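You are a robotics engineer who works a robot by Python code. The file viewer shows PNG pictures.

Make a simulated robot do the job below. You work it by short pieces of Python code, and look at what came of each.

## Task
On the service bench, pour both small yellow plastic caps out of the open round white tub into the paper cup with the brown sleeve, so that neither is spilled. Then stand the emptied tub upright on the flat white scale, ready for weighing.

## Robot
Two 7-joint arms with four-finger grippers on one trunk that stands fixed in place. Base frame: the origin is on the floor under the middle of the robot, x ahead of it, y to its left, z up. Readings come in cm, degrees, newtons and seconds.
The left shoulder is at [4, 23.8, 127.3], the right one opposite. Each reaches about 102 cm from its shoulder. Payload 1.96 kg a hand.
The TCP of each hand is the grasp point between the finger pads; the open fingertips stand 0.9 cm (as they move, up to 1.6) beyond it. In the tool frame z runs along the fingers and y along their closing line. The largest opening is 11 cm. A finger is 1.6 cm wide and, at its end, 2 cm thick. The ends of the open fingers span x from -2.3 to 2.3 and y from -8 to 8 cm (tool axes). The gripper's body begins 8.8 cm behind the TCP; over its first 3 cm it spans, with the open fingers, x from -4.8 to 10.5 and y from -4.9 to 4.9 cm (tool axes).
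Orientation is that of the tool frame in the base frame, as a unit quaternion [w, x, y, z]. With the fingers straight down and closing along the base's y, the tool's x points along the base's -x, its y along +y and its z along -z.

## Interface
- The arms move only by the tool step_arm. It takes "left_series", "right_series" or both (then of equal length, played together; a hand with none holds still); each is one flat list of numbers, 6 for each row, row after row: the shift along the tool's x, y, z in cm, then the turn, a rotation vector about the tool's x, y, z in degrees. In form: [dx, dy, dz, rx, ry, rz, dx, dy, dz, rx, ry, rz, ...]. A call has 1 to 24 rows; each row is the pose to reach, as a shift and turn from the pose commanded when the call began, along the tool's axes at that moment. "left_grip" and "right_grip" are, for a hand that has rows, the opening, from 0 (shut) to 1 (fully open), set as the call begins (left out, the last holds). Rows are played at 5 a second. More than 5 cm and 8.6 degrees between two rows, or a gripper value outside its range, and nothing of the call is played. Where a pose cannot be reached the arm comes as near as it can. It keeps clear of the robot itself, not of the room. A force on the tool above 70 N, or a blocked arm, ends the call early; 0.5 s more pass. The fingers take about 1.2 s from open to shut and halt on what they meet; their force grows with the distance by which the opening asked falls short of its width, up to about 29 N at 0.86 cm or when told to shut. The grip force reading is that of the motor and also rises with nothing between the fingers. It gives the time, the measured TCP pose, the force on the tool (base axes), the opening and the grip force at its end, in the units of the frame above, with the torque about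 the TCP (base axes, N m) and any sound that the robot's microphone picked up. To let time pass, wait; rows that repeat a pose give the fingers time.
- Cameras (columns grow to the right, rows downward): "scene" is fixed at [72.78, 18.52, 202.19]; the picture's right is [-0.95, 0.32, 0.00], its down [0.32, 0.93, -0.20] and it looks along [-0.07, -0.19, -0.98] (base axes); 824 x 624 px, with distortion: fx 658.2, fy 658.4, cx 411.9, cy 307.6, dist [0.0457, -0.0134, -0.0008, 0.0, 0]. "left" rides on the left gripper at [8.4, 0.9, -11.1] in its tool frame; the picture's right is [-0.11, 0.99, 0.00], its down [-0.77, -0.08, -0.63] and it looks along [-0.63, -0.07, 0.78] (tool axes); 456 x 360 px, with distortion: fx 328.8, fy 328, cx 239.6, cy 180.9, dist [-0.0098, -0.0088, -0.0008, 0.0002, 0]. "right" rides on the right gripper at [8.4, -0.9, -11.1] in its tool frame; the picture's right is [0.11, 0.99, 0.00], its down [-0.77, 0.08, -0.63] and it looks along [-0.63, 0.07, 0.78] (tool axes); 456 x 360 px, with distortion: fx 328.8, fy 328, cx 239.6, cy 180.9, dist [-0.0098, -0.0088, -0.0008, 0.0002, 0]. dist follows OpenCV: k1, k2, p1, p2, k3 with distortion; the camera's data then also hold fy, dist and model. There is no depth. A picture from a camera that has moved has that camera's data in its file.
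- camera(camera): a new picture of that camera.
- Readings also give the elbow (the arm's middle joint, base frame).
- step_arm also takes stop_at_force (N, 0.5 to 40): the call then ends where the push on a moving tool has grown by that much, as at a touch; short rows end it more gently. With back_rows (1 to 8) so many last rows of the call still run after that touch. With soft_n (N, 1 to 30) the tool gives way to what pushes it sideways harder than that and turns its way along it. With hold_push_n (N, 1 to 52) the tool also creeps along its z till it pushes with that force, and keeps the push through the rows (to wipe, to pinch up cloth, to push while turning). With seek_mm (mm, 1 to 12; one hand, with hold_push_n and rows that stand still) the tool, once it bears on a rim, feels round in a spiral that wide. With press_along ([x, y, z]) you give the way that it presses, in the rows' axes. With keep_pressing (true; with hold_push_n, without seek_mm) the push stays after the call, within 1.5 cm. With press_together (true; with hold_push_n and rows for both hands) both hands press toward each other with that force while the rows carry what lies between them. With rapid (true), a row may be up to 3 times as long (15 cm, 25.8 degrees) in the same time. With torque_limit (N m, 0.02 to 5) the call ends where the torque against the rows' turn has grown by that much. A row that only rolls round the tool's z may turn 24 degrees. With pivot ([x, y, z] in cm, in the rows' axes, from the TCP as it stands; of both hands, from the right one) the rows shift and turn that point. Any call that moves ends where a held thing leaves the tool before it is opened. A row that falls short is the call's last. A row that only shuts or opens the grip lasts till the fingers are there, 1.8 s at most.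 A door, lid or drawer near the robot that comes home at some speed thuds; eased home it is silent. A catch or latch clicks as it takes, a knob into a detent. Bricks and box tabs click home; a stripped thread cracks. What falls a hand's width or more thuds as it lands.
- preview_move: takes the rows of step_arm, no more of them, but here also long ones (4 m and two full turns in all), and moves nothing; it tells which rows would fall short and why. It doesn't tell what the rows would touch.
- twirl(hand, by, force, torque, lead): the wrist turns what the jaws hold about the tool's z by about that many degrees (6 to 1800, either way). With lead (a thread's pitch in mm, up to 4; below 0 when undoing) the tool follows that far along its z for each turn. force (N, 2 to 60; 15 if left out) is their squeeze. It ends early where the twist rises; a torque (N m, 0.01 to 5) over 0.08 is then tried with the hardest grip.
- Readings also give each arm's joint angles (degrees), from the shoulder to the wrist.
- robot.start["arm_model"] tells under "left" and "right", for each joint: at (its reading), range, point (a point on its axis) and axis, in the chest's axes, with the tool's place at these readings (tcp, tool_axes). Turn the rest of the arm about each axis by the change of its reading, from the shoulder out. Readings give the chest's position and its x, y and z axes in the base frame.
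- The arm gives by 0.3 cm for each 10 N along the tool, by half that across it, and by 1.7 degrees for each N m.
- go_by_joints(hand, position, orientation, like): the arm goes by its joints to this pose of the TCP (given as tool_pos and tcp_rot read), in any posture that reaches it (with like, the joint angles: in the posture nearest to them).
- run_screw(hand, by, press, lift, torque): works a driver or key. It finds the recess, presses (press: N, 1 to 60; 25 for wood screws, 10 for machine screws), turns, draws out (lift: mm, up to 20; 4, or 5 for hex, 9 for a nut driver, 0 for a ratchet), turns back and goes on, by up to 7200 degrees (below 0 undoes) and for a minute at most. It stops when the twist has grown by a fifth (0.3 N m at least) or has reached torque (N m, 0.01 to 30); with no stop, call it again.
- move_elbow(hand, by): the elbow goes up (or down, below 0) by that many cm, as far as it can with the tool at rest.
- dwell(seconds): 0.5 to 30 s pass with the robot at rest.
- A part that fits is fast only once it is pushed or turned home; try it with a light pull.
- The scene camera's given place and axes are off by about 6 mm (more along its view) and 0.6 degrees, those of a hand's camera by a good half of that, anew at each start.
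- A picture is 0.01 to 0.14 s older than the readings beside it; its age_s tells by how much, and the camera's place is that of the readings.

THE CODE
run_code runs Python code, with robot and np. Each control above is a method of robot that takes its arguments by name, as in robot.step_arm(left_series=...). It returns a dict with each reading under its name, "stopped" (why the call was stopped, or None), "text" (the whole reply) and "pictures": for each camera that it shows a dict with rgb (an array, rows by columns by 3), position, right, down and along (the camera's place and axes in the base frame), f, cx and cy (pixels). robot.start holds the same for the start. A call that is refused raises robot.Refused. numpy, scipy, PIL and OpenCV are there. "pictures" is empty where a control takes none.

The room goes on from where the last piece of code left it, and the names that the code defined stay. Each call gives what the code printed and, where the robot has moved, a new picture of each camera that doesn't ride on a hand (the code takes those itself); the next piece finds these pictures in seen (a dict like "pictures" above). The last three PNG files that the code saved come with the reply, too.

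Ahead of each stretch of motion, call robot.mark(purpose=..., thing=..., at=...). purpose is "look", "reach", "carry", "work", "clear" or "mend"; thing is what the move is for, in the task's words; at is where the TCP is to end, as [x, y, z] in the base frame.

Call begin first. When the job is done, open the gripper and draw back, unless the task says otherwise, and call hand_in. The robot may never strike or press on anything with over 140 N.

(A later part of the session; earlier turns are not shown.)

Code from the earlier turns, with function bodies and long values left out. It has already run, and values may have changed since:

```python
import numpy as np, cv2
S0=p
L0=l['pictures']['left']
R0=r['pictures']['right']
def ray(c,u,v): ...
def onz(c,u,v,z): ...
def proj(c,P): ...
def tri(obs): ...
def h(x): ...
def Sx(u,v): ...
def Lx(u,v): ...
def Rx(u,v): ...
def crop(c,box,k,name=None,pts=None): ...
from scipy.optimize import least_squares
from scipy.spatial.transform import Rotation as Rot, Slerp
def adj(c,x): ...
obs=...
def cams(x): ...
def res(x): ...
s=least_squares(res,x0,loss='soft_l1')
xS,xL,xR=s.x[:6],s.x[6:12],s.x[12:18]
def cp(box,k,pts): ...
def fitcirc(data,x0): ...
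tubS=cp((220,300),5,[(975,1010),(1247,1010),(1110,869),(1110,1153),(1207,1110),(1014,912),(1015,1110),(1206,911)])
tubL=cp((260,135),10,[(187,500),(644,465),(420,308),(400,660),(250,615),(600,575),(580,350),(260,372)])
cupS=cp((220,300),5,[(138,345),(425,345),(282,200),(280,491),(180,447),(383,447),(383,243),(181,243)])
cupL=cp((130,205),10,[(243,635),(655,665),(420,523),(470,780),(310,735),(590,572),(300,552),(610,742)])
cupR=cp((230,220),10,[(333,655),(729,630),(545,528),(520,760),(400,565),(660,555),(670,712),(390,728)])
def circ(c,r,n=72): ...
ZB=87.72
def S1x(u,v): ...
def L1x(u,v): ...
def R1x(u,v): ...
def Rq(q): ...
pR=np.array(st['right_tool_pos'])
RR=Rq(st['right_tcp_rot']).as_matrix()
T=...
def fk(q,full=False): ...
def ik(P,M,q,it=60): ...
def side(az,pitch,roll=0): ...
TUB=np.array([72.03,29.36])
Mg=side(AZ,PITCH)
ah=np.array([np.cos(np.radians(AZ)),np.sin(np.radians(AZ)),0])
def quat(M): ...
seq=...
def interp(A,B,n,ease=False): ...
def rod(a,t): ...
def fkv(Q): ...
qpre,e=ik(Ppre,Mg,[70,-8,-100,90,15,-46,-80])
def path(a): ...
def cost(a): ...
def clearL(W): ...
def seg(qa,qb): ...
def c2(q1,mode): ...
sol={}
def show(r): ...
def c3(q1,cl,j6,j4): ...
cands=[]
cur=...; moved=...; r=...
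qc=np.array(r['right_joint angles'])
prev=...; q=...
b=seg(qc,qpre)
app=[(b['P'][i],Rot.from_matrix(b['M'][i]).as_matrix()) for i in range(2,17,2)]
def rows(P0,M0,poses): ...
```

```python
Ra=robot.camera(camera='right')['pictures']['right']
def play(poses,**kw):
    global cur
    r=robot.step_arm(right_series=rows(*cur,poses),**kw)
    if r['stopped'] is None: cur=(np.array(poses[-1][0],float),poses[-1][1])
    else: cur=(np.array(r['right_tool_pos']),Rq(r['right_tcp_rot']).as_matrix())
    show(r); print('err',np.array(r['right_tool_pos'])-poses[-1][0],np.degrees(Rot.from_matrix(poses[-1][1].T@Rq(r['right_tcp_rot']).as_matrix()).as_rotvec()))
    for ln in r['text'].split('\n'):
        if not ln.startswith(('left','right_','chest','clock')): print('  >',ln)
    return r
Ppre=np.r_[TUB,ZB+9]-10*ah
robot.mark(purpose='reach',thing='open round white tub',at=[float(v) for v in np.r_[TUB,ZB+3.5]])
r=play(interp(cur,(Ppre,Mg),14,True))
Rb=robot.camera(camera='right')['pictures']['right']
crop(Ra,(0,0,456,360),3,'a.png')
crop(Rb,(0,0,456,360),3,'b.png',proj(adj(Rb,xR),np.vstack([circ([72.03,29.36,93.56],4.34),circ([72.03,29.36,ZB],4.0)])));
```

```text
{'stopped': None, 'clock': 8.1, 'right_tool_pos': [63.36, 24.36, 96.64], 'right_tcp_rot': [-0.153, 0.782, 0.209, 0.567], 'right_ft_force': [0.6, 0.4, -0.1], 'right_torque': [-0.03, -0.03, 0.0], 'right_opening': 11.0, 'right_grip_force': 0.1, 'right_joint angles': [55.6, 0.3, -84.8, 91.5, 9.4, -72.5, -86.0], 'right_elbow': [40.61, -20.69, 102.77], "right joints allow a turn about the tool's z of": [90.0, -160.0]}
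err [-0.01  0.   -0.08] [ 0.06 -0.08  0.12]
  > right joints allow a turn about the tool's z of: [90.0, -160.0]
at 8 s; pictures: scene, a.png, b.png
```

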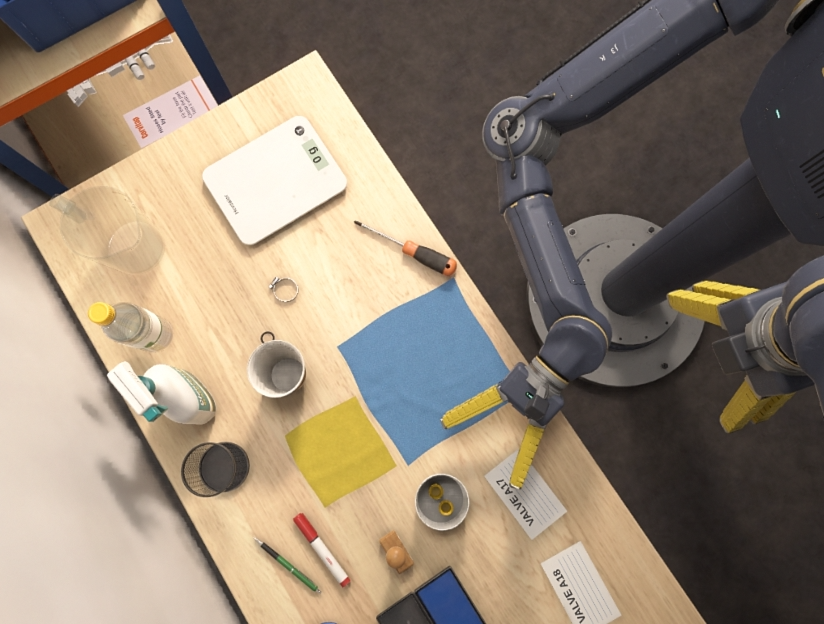

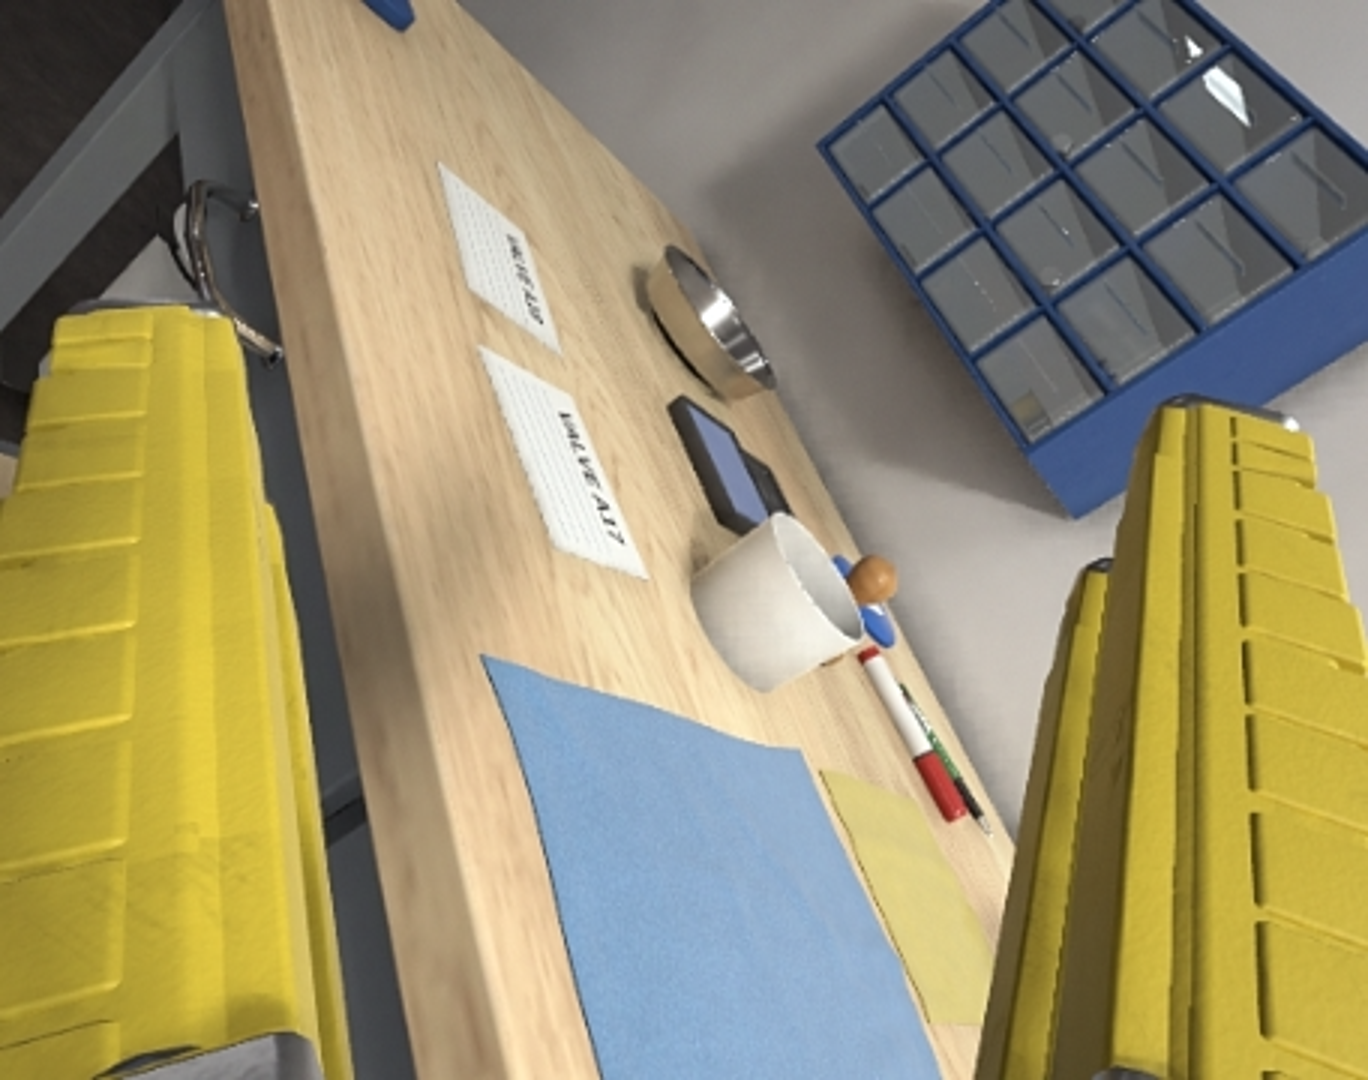

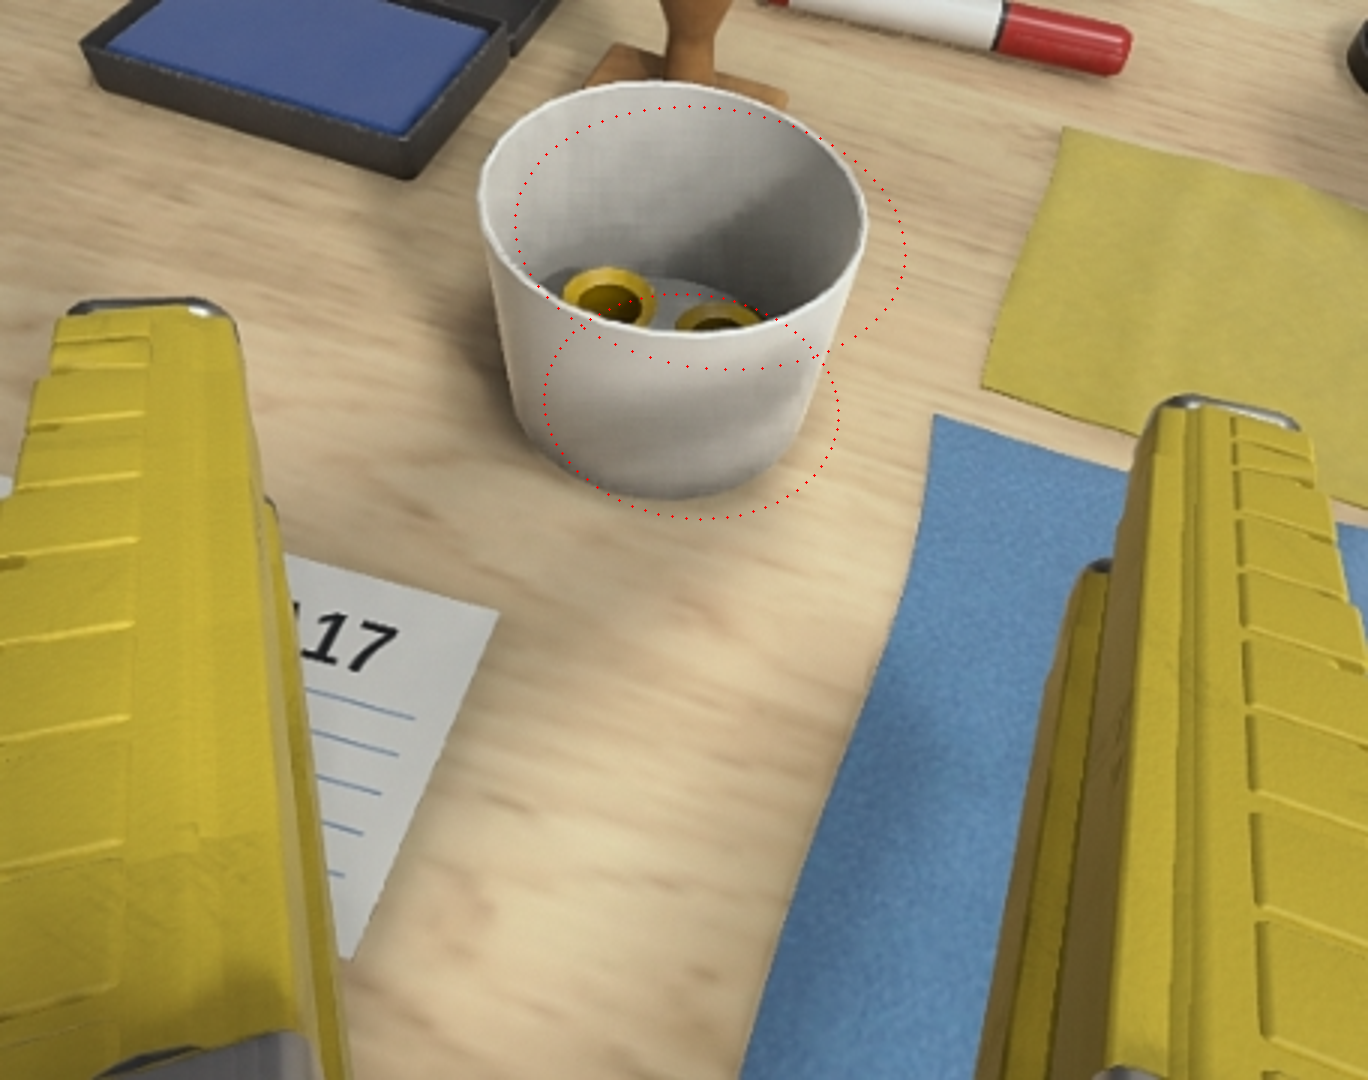

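```python
def t3(c,u,v): return (c,(u+.5)/3-.5,(v+.5)/3-.5)
obs2=[list(o) for o in obs]
obs2[1]+=[t3(Ra,481,654)]
obs2[2]+=[t3(Ra,801,749),t3(Rb,934,413)]
obs2[5]+=[t3(Ra,820,770),t3(Rb,981,386)]
obs2[6]+=[t3(Rb,1064,126)]
obs2[7]+=[t3(Ra,555,548),t3(Rb,351,960)]
obs2[8]+=[t3(Ra,648,580),t3(Rb,500,612)]
obs2[10]+=[t3(Ra,478,345)]
obs2[11]+=[t3(Ra,928,1023)]
obs2[13]+=[t3(Ra,469,287)]
free=[[Sx(791,1113),Lx(653,435),t3(Ra,874,579)],[Sx(598,261),Rx(1111,391)],[Sx(462,409),Rx(1212,491)],[Sx(633,319),Rx(1170,385)]]
tubB=cp((0,0),3,[(478,200),(868,220),(660,80),(690,338),(520,118),(810,128),(540,291),(820,299),(590,88),(610,326),(750,96),(770,324)])
tubA=cp((0,0),3,[(778,513),(856,642),(797,585),(838,567),(775,540),(862,618)])
baseB=cp((0,0),3,[(660,499),(560,468),(760,471),(600,489),(715,492)])
baseA=cp((0,0),3,[(693,600),(765,692),(722,658)])
sym=[((205,315),(1165,405)),((55,320),(1300,440))]
def C_(c,x): return adj(c,x[:6] if c is S0 else x[6:12] if c is L0 else x[12:18])
no=len(obs2)
def res2(x):
    cs={id(c):C_(c,x) for c in(S0,L0,R0,Ra,Rb)}; out=[]
    for i,o in enumerate(obs2):
        P=np.array([x[28+2*i],x[29+2*i],x[18]+(0 if i in(7,8,9,10,13) else 0.1)])
        for c,u,v in o: out+=list((proj(cs[id(c)],P)[0]-[u,v])/0.7)
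    for i,o in enumerate(free):
        P=x[28+2*no+3*i:31+2*no+3*i]
        for c,u,v in o: out+=list((proj(cs[id(c)],P)[0]-[u,v])/0.8)
    for k,data in((x[19:23],[(S0,tubS),(L0,tubL),(Ra,tubA),(Rb,tubB)]),(x[23:27],[(S0,cupS),(L0,cupL),(R0,cupR)]),([x[19],x[20],x[18],x[27]],[(Ra,baseA),(Rb,baseB)])):
        for c,pts in data:
            for u,v in pts: out.append((np.linalg.norm(onz(cs[id(c)],u,v,k[2])[:2]-k[:2])-k[3])/(0.06 if c is Rb else 0.2))
    c=cs[id(R0)]
    for pr in sym:
        ys=[]
        for q in pr:
            o,d=ray(*t3(c,*q)); o=RR.T@(o-pR); d=RR.T@d; ys.append(o+d*(2.3-o[0])/d[0])
        out+=[(ys[0][1]+ys[1][1])/0.25,(ys[0][2]-ys[1][2])/0.2]
    out+=list(x[:6]/[.4,.4,.7,.4,.4,.4])+list(x[6:18]/([.25,.25,.4,.25,.25,.25]*2))
    return np.array(out)
x0=np.r_[s.x[:19],72.03,29.36,93.56,4.3,89.87,1.26,98.85,4.5,4.0,s.x[19:],np.concatenate([tri(o)[0] for o in free])]
s2=least_squares(res2,x0,loss='soft_l1'); X=s2.x
print(X[:18].reshape(3,6));print('bench',X[18],'tub',X[19:23],X[27],'cup',X[23:27]); print(X[28+2*no:].reshape(-1,3)); print(res2(X).round(1))
print(np.sqrt(np.diag(np.linalg.inv(s2.jac.T@s2.jac)))[18:28])
xS,xL,xR=X[:6],X[6:12],X[12:18]; ZB=X[18];TUB=X[19:21]
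pts=np.vstack([circ(X[19:22],X[22]),circ([*TUB,ZB],X[27])])
crop(Rb,(140,10,320,190),6,'b.png',proj(adj(Rb,xR),pts));crop(Ra,(210,150,310,250),8,'a.png',proj(adj(Ra,xR),pts))
crop(seen['scene'],(400,330,600,540),5,'c.png',proj(adj(S0,xS),np.vstack([pts,T@cur[1].T+cur[0]])));
```

```text
[[-0.07  0.12 -0.45 -0.72  0.02  0.15]
 [ 0.07  0.08 -0.47 -0.17  0.12 -0.39]
 [ 0.46  0.13 -0.2  -0.07  0.34 -0.01]]
bench 88.19510064582254 tub [71.83 29.81 94.13  4.29] 4.03509746079216 cup [89.64  1.87 99.36  4.54]
[[ 81.32  35.18  94.24]
 [ 74.53 -39.95  90.18]
 [ 90.23 -30.34  90.1 ]
 [ 73.22 -33.66  89.95]]
[-0.9 -0.1 -0.3 -0.2  0.9 -0.3  0.5 -0.3  0.  -0.4 -0.7  0.6  0.4 -0.4 -0.4  0.1  1.1  0.1 -0.6 -0.2  0.3  0.3  0.4 -0.1  0.3  0.1 -0.4  0.5  0.1  0.   0.2
  0.1 -0.2 -0.1  1.  -0.  -0.4 -1.1  0.2 -0.4  0.5 -0.9  0.6  0.1  1.2  0.4  0.6 -0.   0.4 -0.8  0.1 -0.3 -1.8  0.2  0.2 -0.5 -1.   0.5  0.4  0.2 -0.2  0.9
 -0.3  0.4 -1.1  0.3 -0.1 -2.9 -0.6  0.4 -0.3 -0.3 -0.3 -0.2 -0.1  0.  -0.9 -0.7  0.9  0.6  0.4 -0.1 -0.1 -0.2 -0.1  0.4  0.6 -0.3  1.2  0.1 -0.2  1.1 -0.3
  0.2  0.4  0.4 -0.2 -0.1  0.3  0.5 -0.  -0.1  0.1 -0.   0.1  0.2 -0.3  0.1 -0.  -0.   0.  -0.  -0.2  0.4  0.   0.1  0.  -0.3 -0.1  0.2  0.3  0.4  1.   0.2
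 -0.2  0.5  0.6  0.5 -0.3 -0.4  2.4  2.1  1.4 -0.  -0.8  0.7  0.1  0.5 -0.3  0.1 -1.1 -0.7 -0.8  0.2  0.6 -0.5 -0.3 -0.4 -0.1  0.3 -0.6  0.3 -0.8  0.1 -0.2
 -0.3  1.1  0.5  0.2  0.3  0.5 -0.3 -0.   0.2  0.2  1.  -0.1 -0.7 -0.3 -0.2 -0.3 -0.4  0.   0.1  0.5 -0.8  0.8 -0.4  0.  -0.4  0.2  0.2 -0.2  0.3 -0.6 -1.8
  0.1  0.4  0.3  0.3 -1.2 -0.7  0.5 -1.6  1.8  0.5 -0.5 -0.3  1.3 -0.1]
[0.09 0.12 0.11 0.1  0.04 0.21 0.09 0.14 0.05 0.09]
at 8 s; pictures: b.png, a.png, c.png
```

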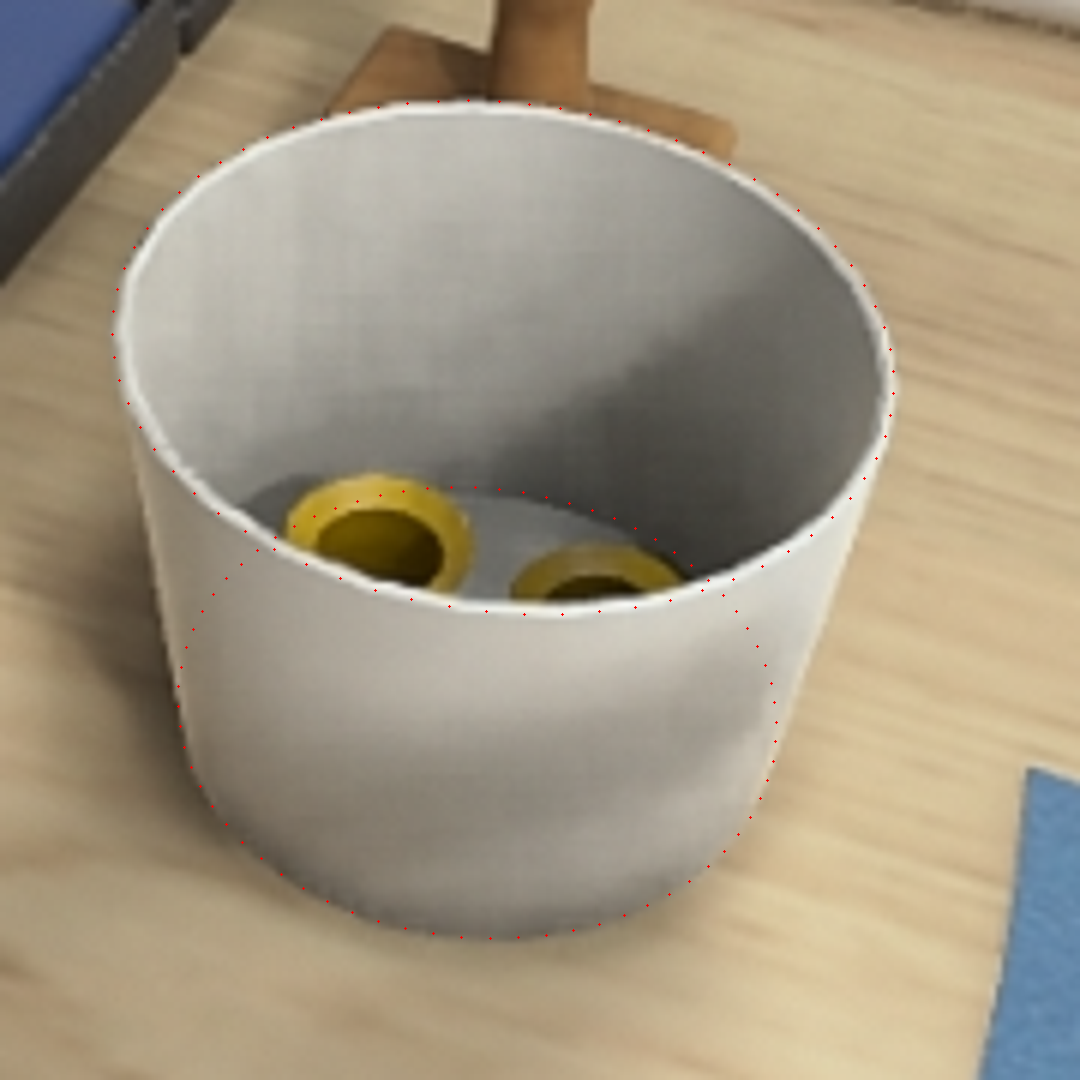

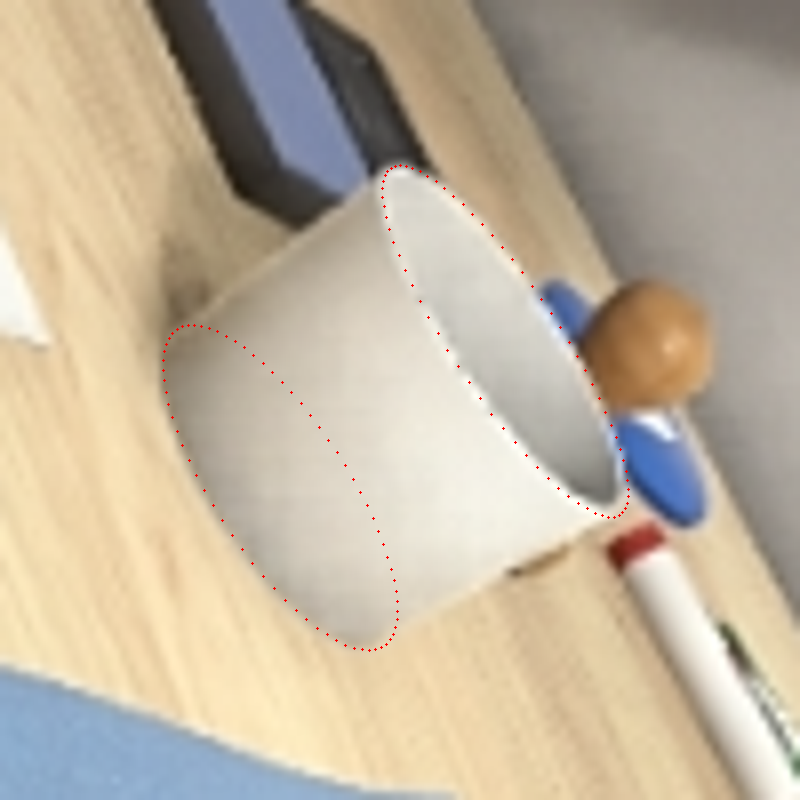

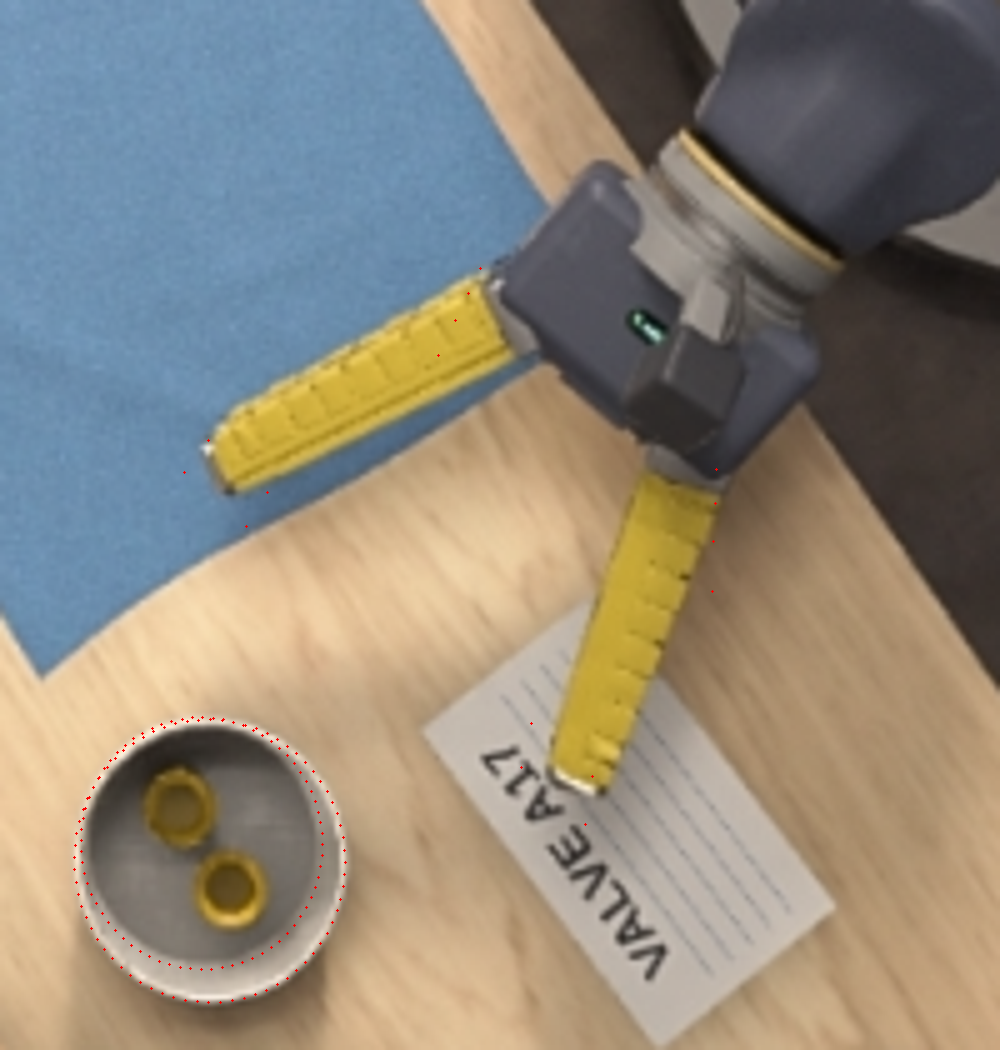

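```python
CUP=X[23:25].copy();ZC=X[25];HT=X[21]-ZB
Mg=side(30,17);Pg=np.r_[TUB,ZB+3.35]
Rz=lambda a:Rot.from_euler('z',a,degrees=True).as_matrix()
# tool pose in the tub frame
Mt=Rz(30).T@Mg;Pt=np.array([0,0,3.35])
fing=np.array([[x,s_*(4.3+0.22*z+t),z] for x in(-2.3,0,2.3) for z in np.linspace(-8.8,1.3,12) for t in(0,1.3,2.6) for s_ in(-1,1)])
body=np.array([[x,y,z] for x in np.linspace(-4.8,4.8,7) for y in np.linspace(-4.9,4.9,7) for z in(-8.8,-11,-13)]+[[x,y,z] for x in np.linspace(5,11,5) for y in(-3,-1,1.5) for z in(-8.8,-11,-14)])
hand=np.vstack([fing,body])
tubpts=np.vstack([circ([0,0,z],4.03+0.26*z/HT,48) for z in np.linspace(0,HT,7)])
def cupdist(W):
    rr=np.linalg.norm(W[:,:2]-CUP,axis=1);z=W[:,2];Rc=3.0+1.55*np.clip((z-ZB)/(ZC-ZB),0,1)
    return np.hypot(np.maximum(rr-Rc,0),np.maximum(z-ZC,0)).min()
def pourpose(tau,beta,az,back,hz):
    d=np.array([np.cos(np.radians(beta)),np.sin(np.radians(beta)),0]);k=np.cross([0,0,1],d)
    R=Rot.from_rotvec(k*np.radians(tau)).as_matrix();z=(R@Mt)[:,2]
    psi=az-np.degrees(np.arctan2(z[1],z[0]));R=Rz(psi)@R;dw=Rz(psi)@d
    lip=np.r_[CUP,ZC+hz]-back*dw;O=lip-R@(d*4.2+[0,0,HT])
    P=O+R@Pt;M=R@Mt
    return P,M,cupdist(hand@M.T+P),cupdist(tubpts@R.T+O),psi+beta
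for beta in(-75,-60):
    print(beta);q=np.array([70,8,-82,68,20,-51,-94.])
    for tau in(0,20,40,60,75,90,105,120,135,145):
        for hz in np.arange(0,12,.1):
            P,M,d1,d2,dr=pourpose(tau,beta,22,2.2,hz)
            if min(d1,d2)>1.2:break
        q,e=ik(P,M,q)
        print(tau,round(hz,1),P,round(np.degrees(np.arcsin(-M[2,2]))),round(dr),round(d1,1),round(d2,1),q.round(0),round(e,3))
    pp=[pourpose(t,beta,22,2.2,hz)[:2] for t,hz in((0,7),(30,6),(60,4),(90,3),(120,3),(145,3),(90,5),(30,8))]
    print(robot.preview_move(right_series=rows(*cur,[(Pg,Mg),(Pg+[2,-5,12],Mg)]+pp+[(np.array([84,-25,104.]),side(5,17)),(np.array([82.5,-32.3,93.4]),side(0,17))]))['text'])
```

```text
-75
0 7.2 [ 85.79   6.99 103.98] 17 -53 2.0 1.3 [ 71.  11. -82.  72.  17. -47. -95.] 0.0
20 7.1 [ 86.11   7.95 105.47] 21 -60 1.3 1.6 [ 70.   9. -75.  71.  27. -50. -87.] 0.0
40 7.1 [ 86.98   8.43 107.18] 23 -68 1.3 3.1 [ 68.   6. -66.  69.  31. -53. -75.] 0.0
60 6.0 [ 88.06   8.22 107.71] 21 -76 1.2 4.1 [ 64.   4. -58.  66.  28. -52. -62.] 0.0
75 5.0 [ 88.77   7.59 107.75] 18 -81 1.3 4.3 [ 61.   2. -51.  66.  24. -49. -52.] 0.0
90 4.5 [ 89.27   6.64 108.06] 14 -86 1.3 4.4 [ 57.   1. -44.  66.  19. -44. -43.] 0.0
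105 4.2 [ 89.55   5.48 108.28] 9 -89 1.3 4.1 [ 53.  -0. -37.  66.  13. -38. -35.] 0.0
120 3.7 [ 89.65   4.21 107.99] 4 -90 1.3 3.6 [ 49.  -2. -31.  66.   9. -30. -30.] 0.0
135 2.9 [ 89.65   2.93 107.05] -2 -90 1.2 2.8 [ 46.  -4. -25.  64.   8. -19. -26.] 0.0
145 2.4 [ 89.64   2.12 106.28] -6 -90 1.2 2.3 [ 45.  -4. -23.  62.   9. -11. -24.] 0.0
every row is in reach
-60
0 7.2 [ 84.6    5.82 103.98] 17 -38 2.0 1.3 [ 70.  14. -82.  76.  17. -49. -94.] 0.0
20 6.9 [ 84.68   6.86 105.27] 26 -45 1.3 1.4 [ 72.  11. -77.  74.  36. -56. -89.] 0.0
40 6.6 [ 85.67   7.73 106.68] 32 -56 1.2 2.7 [ 72.   7. -70.  69.  46. -62. -78.] 0.0
60 5.0 [ 87.3    7.98 106.71] 34 -69 1.2 3.3 [ 70.   4. -62.  63.  47. -63. -62.] 0.0
75 4.5 [ 88.52   7.55 107.25] 33 -79 1.3 3.8 [ 68.   2. -57.  61.  44. -62. -49.] 0.0
90 4.2 [ 89.43   6.65 107.76] 29 -87 1.2 4.1 [ 66.   2. -51.  61.  39. -59. -36.] 0.0
105 3.9 [ 89.9    5.47 107.98] 23 -94 1.2 3.8 [ 61.   2. -46.  63.  31. -53. -25.] 0.0
120 3.4 [ 90.     4.18 107.69] 16 -99 1.2 3.3 [ 56.   2. -40.  66.  22. -45. -15.] 0.0
135 2.6 [ 89.85   2.91 106.75] 8 -101 1.2 2.5 [ 51.   0. -34.  66.  14. -33.  -9.] 0.0
145 2.1 [ 89.69   2.11 105.98] 2 -102 1.3 2.0 [ 47.  -1. -29.  65.   9. -24.  -6.] 0.0
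every row is in reach
at 8 s; pictures: scene
```

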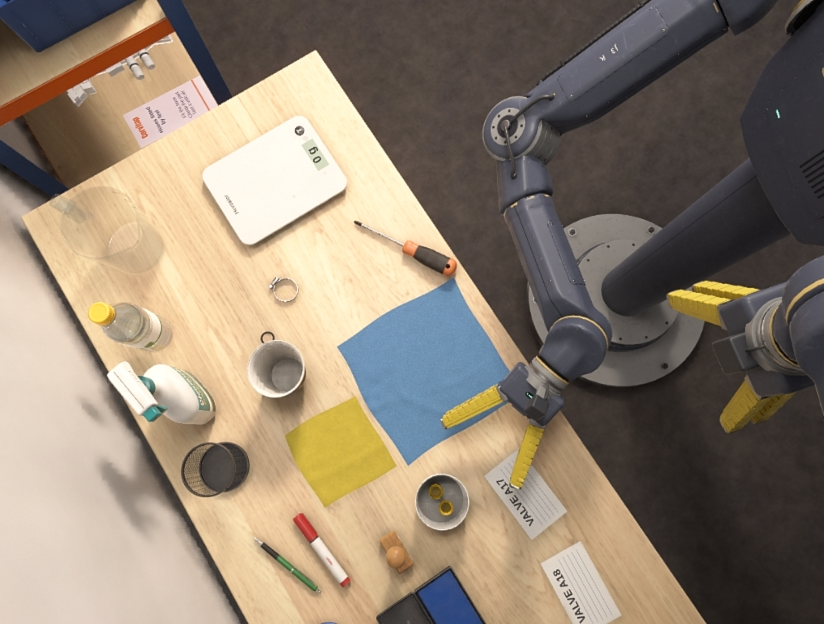

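```python
def bez(pts,Ma,Mb,n,rend=1.0):
    from math import comb
    out=[];rv=Rot.from_matrix(Ma.T@Mb).as_rotvec();m=len(pts)-1
    for i in range(1,n+1):
        s=0.5-0.5*np.cos(np.pi*i/n); sr=0.5-0.5*np.cos(np.pi*min(1,i/n/rend))
        out.append((sum(comb(m,k)*s**k*(1-s)**(m-k)*np.array(pts[k],float) for k in range(m+1)),Ma@Rot.from_rotvec(rv*sr).as_matrix()))
    return out
robot.mark(purpose='reach',thing='open round white tub',at=[float(v) for v in Pg])
r=play(bez([cur[0],Pg-5*ah+[0,0,1.3],Pg],cur[1],Mg,10))
Rc=robot.camera(camera='right')['pictures']['right']
crop(Rc,(0,0,456,360),3,'b.png',proj(adj(Rc,xR),pts));
```

```text
{'stopped': None, 'clock': 10.4, 'right_tool_pos': [71.89, 29.81, 91.46], 'right_tcp_rot': [-0.154, 0.777, 0.209, 0.573], 'right_ft_force': [0.2, -1.0, 0.2], 'right_torque': [0.02, 0.01, -0.01], 'right_opening': 11.0, 'right_grip_force': 0.0, 'right_joint angles': [58.8, -10.4, -89.1, 61.2, -1.0, -50.5, -82.4], 'right_elbow': [40.59, -12.54, 104.86], "right joints allow a turn about the tool's z of": [80.0, -140.0]}
err [ 0.06  0.   -0.09] [ 0.09 -0.19 -0.04]
  > right joints allow a turn about the tool's z of: [80.0, -140.0]
at 10 s; pictures: scene, b.png
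```

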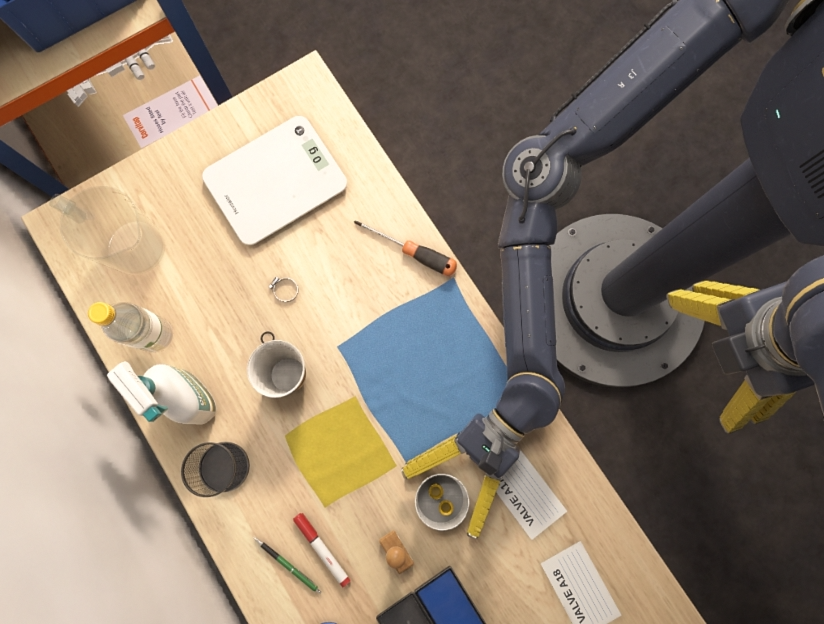

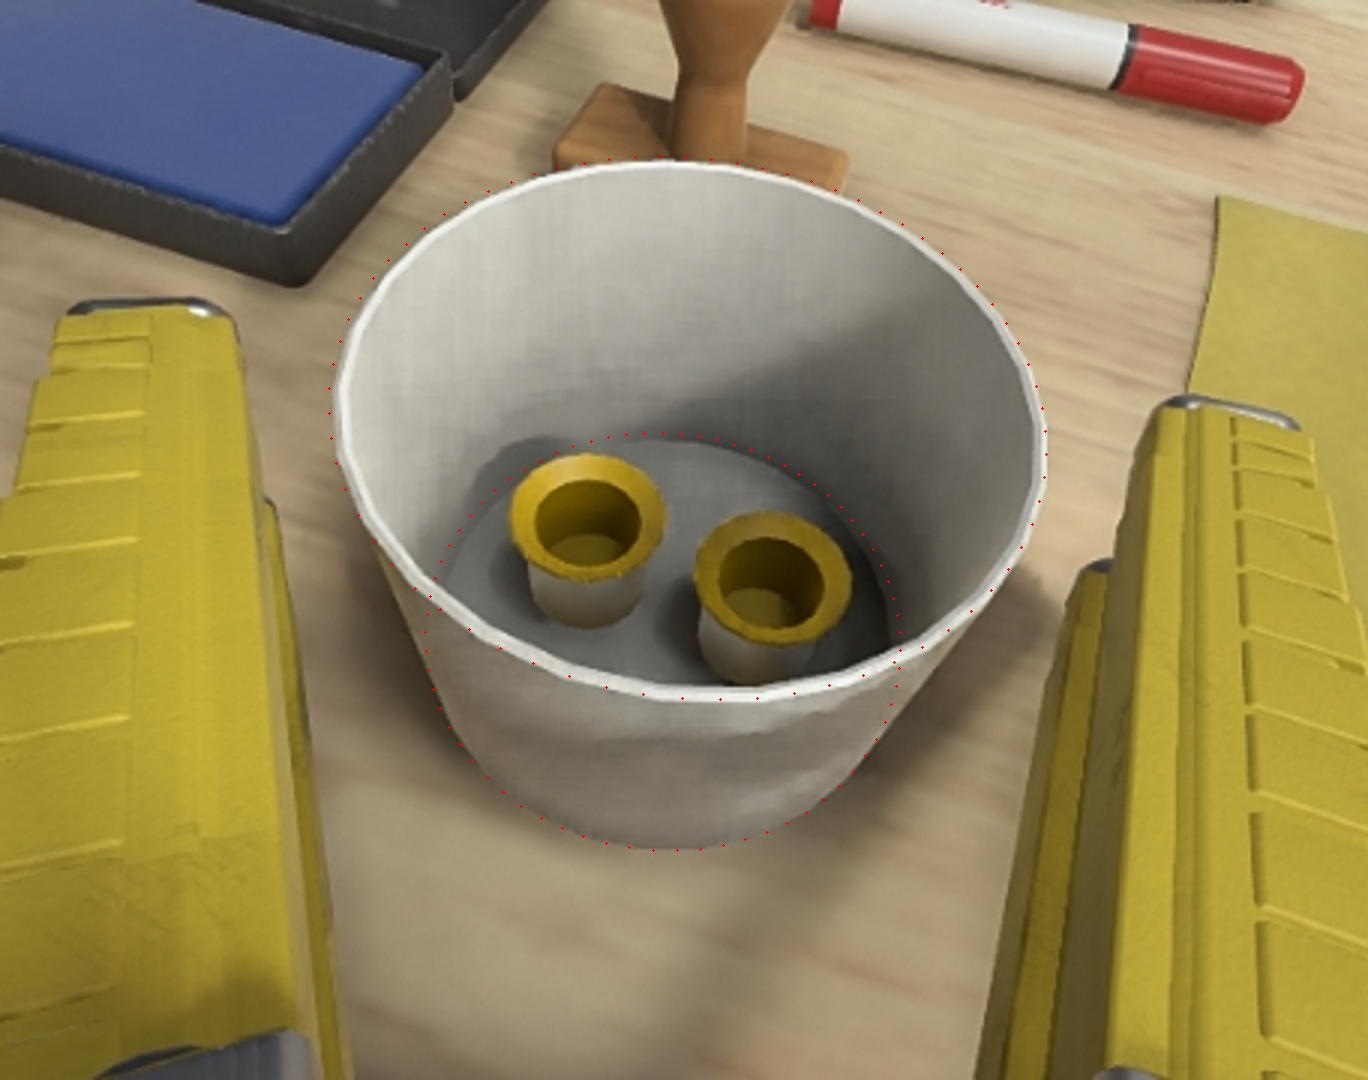

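```python
r=play([cur],right_grip=8.2/11)
Rd=robot.camera(camera='right')['pictures']['right']
crop(Rd,(0,0,456,360),3,'b.png',proj(adj(Rd,xR),pts));
```

```text
{'stopped': None, 'clock': 11.4, 'right_tool_pos': [71.87, 29.82, 91.46], 'right_tcp_rot': [-0.155, 0.777, 0.209, 0.573], 'right_ft_force': [0.5, -0.2, -1.0], 'right_mean force': [0.09, -0.24, -0.01], 'right_torque': [0.0, 0.01, -0.03], 'right_opening': 8.42, 'right_grip_force': 5.1, 'right_joint angles': [58.8, -10.4, -89.1, 61.3, -1.0, -50.5, -82.4], 'right_elbow': [40.59, -12.54, 104.86], "right joints allow a turn about the tool's z of": [80.0, -140.0]}
err [ 0.04  0.01 -0.09] [ 0.18 -0.17  0.02]
  > right joints allow a turn about the tool's z of: [80.0, -140.0]
at 11 s; pictures: scene, b.png
```

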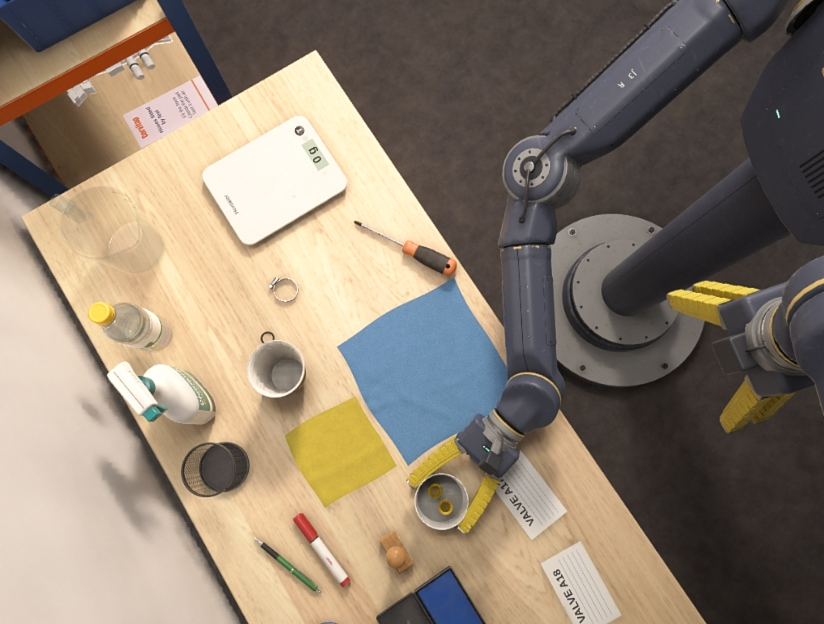

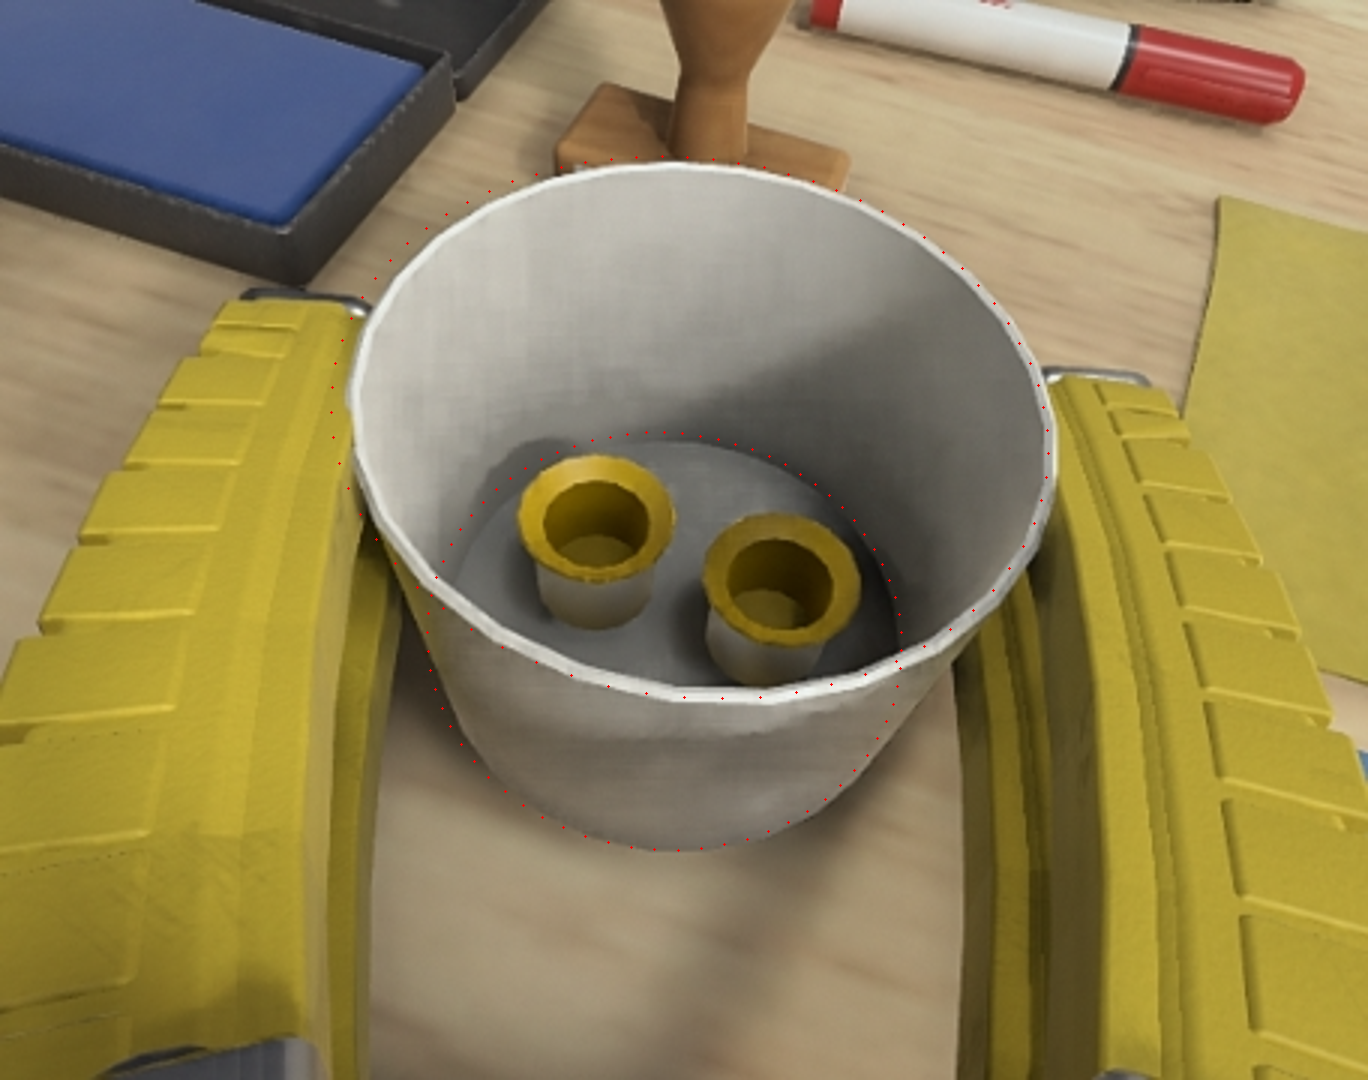

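```python
crop(seen['scene'],(390,400,540,550),7,'c.png',proj(adj(S0,xS),np.array([[2.3,y,z] for y in(-6.5,-4.3,4.3,6.5) for z in(-8,-6,-4,-2,0,1.2)])@cur[1].T+cur[0]))
Pt=np.array([0,0,3.27])
zs=np.linspace(-8.8,1.2,12);yo=np.interp(zs,[-8.8,-5,-2.5,0,1.2],[4.9,6.1,6.6,6.6,6.2])
fing=np.array([[x,s_*(y-t),z] for x in(-2.3,-1.1,0,1.1,2.3) for z,y in zip(zs,yo) for t in(0,1,2) for s_ in(-1,1)])
hand=np.vstack([fing,body])
for beta,az in((-60,22),(-45,25),(-35,25)):
    print(beta);q=np.array([70,8,-82,68,20,-51,-94.])
    for tau in(0,20,40,60,75,90,105,120,135,145):
        for hz in np.arange(0,12,.1):
            P,M,d1,d2,dr=pourpose(tau,beta,az,2.2,hz)
            if min(d1,d2)>1.0:break
        q,e=ik(P,M,q)
        print(tau,round(hz,1),P,round(np.degrees(np.arcsin(-M[2,2]))),round(dr),round(d1,1),round(d2,1),q.round(0),round(e,3))
```

```text
-60
0 7.0 [ 84.6    5.82 103.7 ] 17 -38 1.8 1.1 [ 70.  14. -82.  76.  17. -48. -94.] 0.0
20 6.6 [ 84.66   6.88 104.89] 26 -45 1.2 1.1 [ 71.  11. -77.  74.  35. -55. -89.] 0.0
40 5.7 [ 85.64   7.77 105.72] 32 -56 1.0 2.0 [ 71.   7. -70.  69.  45. -61. -78.] 0.0
60 4.1 [ 87.27   8.04 105.77] 34 -69 1.1 2.5 [ 69.   3. -62.  63.  46. -63. -62.] 0.0
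75 3.4 [ 88.51   7.62 106.13] 33 -79 1.1 2.7 [ 68.   2. -57.  60.  43. -61. -50.] 0.0
90 3.1 [ 89.43   6.73 106.66] 29 -87 1.0 3.0 [ 65.   1. -51.  61.  38. -58. -37.] 0.0
105 2.8 [ 89.91   5.55 106.9 ] 23 -94 1.0 2.7 [ 61.   2. -46.  63.  30. -52. -25.] 0.0
120 2.4 [ 90.01   4.25 106.73] 16 -99 1.0 2.3 [ 55.   1. -40.  65.  22. -44. -16.] 0.0
135 2.0 [ 89.86   2.97 106.21] 8 -101 1.0 1.9 [ 50.   0. -33.  66.  13. -32.  -9.] 0.0
145 1.7 [ 89.7    2.15 105.65] 2 -102 1.1 1.6 [ 47.  -1. -29.  65.   9. -23.  -7.] 0.0
-45
0 7.0 [ 83.63   4.06 103.7 ] 17 -20 1.8 1.1 [ 70.  17. -83.  80.  17. -45. -96.] 0.0
20 6.6 [ 83.33   5.04 104.89] 30 -27 1.7 1.1 [ 76.  15. -83.  77.  45. -54. -94.] 0.0
40 4.1 [ 84.1    6.36 104.12] 41 -39 1.2 1.0 [ 77.  10. -79.  68.  62. -62. -85.] 0.0
60 3.1 [ 86.13   7.47 104.77] 47 -58 1.1 1.6 [ 78.   3. -73.  56.  70. -68. -68.] 0.0
75 2.7 [ 88.03   7.51 105.43] 47 -74 1.1 2.0 [ 78.   1. -69.  49.  69. -67. -52.] 0.0
90 2.5 [ 89.5    6.73 106.06] 43 -88 1.0 2.4 [ 76.   1. -66.  49.  64. -62. -34.] 0.0
105 2.3 [ 90.22   5.51 106.4 ] 35 -99 1.1 2.2 [ 73.   4. -64.  55.  55. -56. -16.] 0.0
120 1.9 [ 90.31   4.18 106.23] 26 -106 1.1 1.8 [ 67.   7. -60.  61.  42. -48.  -1.] 0.0
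135 1.4 [ 90.03   2.92 105.61] 16 -110 1.0 1.3 [ 60.   8. -53.  65.  26. -38.  11.] 0.0
145 1.1 [ 89.75   2.14 105.05] 9 -112 1.0 1.0 [ 54.   7. -47.  65.  16. -29.  16.] 0.0
-35
0 7.0 [ 83.34   2.99 103.7 ] 17 -10 1.8 1.1 [ 70.  19. -83.  81.  17. -45. -96.] 0.0
20 6.6 [ 82.85   3.79 104.89] 33 -16 2.6 1.1 [ 78.  16. -86.  79.  49. -55. -97.] 0.0
40 4.1 [ 83.35   5.23 104.12] 47 -28 2.1 1.0 [ 81.  10. -83.  68.  71. -65. -90.] 0.0
60 2.5 [ 85.47   7.   104.17] 56 -51 1.4 1.1 [ 82.   1. -79.  49.  83. -72. -73.] 0.0
75 2.0 [ 87.96   7.48 104.73] 56 -73 1.0 1.4 [ 83.  -5. -76.  35.  85. -71. -57.] 0.0
90 1.8 [ 89.9    6.73 105.36] 52 -93 1.1 1.7 [ 83.  -4. -75.  34.  82. -64. -35.] 0.0
105 1.5 [ 90.69   5.41 105.6 ] 43 -106 1.1 1.4 [ 80.   2. -77.  45.  72. -56. -11.] 0.0
120 1.1 [ 90.64   4.06 105.43] 32 -115 1.0 1.0 [ 76.   8. -76.  56.  55. -46.  11.] 0.0
135 1.1 [ 90.18   2.85 105.31] 20 -119 1.3 1.0 [ 68.  11. -69.  64.  33. -38.  28.] 0.0
145 1.1 [ 89.79   2.12 105.05] 12 -121 1.5 1.1 [ 61.  11. -61.  66.  17. -32.  36.] 0.0
at 11 s; pictures: c.png
```

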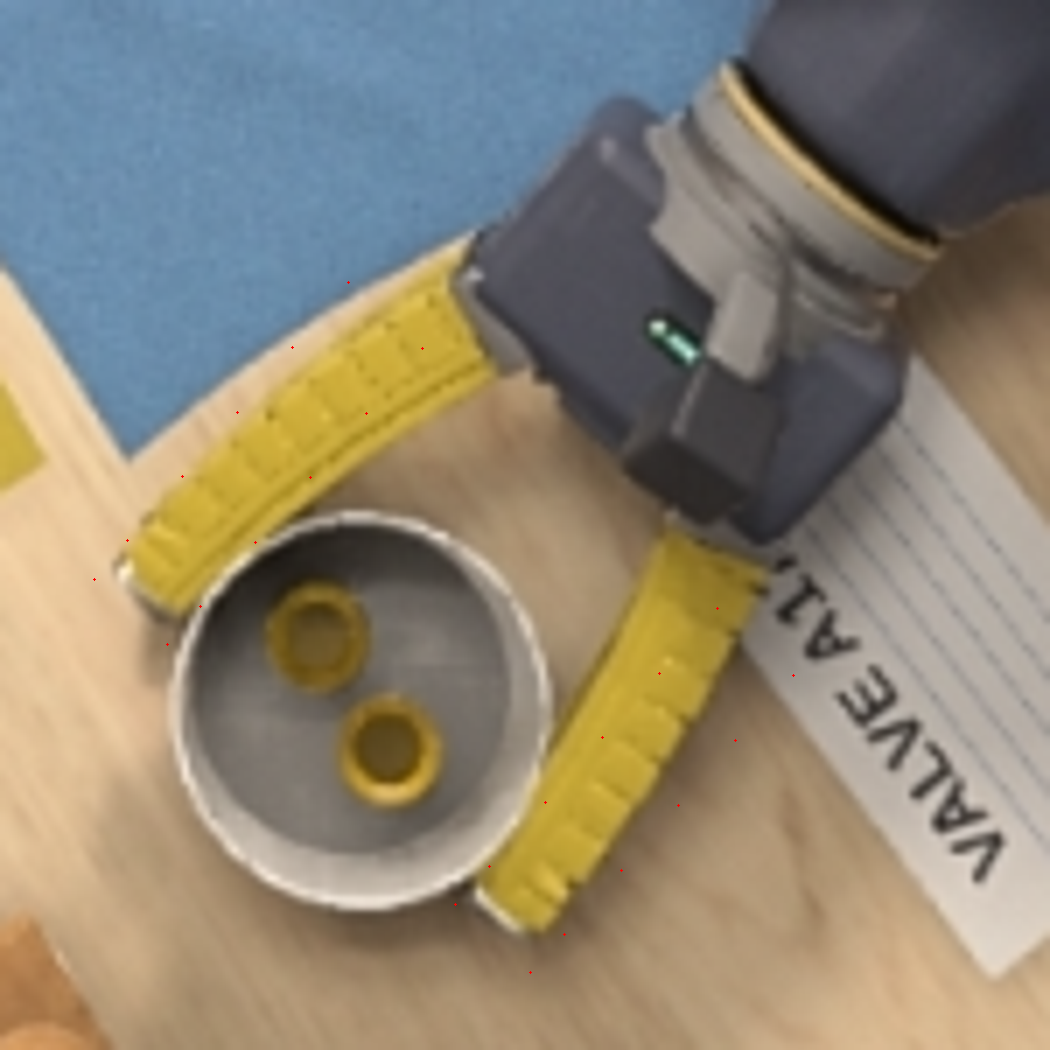

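```python
BETA,AZP=-55,22
A=pourpose(0,BETA,AZP,4.5,8)[:2]; print(A[0])
pth=bez([cur[0],cur[0]+[0,0,12],A[0]+[-5,9,1],A[0]],cur[1],A[1],18)
print(min(cupdist(hand@M.T+P) for P,M in pth))
robot.mark(purpose='carry',thing='open round white tub with both yellow caps',at=[float(v) for v in A[0]])
r=play(pth,right_grip=7.85/11)
Re=robot.camera(camera='right')['pictures']['right']
def meas(r): return np.array(r['right_tool_pos']),Rq(r['right_tcp_rot']).as_matrix()
def overlay(r):
    P,M=meas(r);R=M@Mt.T;O=P-R@Pt
    return np.vstack([circ([0,0,HT],4.29)@R.T+O,circ([0,0,0],4.03)@R.T+O,circ([*CUP,ZC],4.54)])
crop(Re,(0,0,456,360),3,'b.png',proj(adj(Re,xR),overlay(r)))
Sn=robot.camera(camera='scene')['pictures']['scene'];crop(Sn,(220,290,420,470),5,'c.png',proj(adj(S0,xS),overlay(r)));
```

```text
[ 82.35   6.61 104.7 ]
2.7887707422135026
{'stopped': None, 'clock': 15.4, 'right_tool_pos': [82.18, 6.57, 104.67], 'right_tcp_rot': [-0.117, 0.789, 0.154, 0.583], 'right_ft_force': [-0.3, -0.4, 0.3], 'right_torque': [0.0, -0.01, -0.02], 'right_opening': 8.54, 'right_grip_force': 15.7, 'right_joint angles': [69.8, 14.5, -82.0, 81.5, 18.3, -53.4, -92.5], 'right_elbow': [45.11, -31.62, 112.9], "right joints allow a turn about the tool's z of": [160.0, -150.0]}
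err [-0.17 -0.04 -0.03] [ 0.37 -0.02  0.19]
  > right joints allow a turn about the tool's z of: [160.0, -150.0]
at 15 s; pictures: scene, b.png, c.png
```

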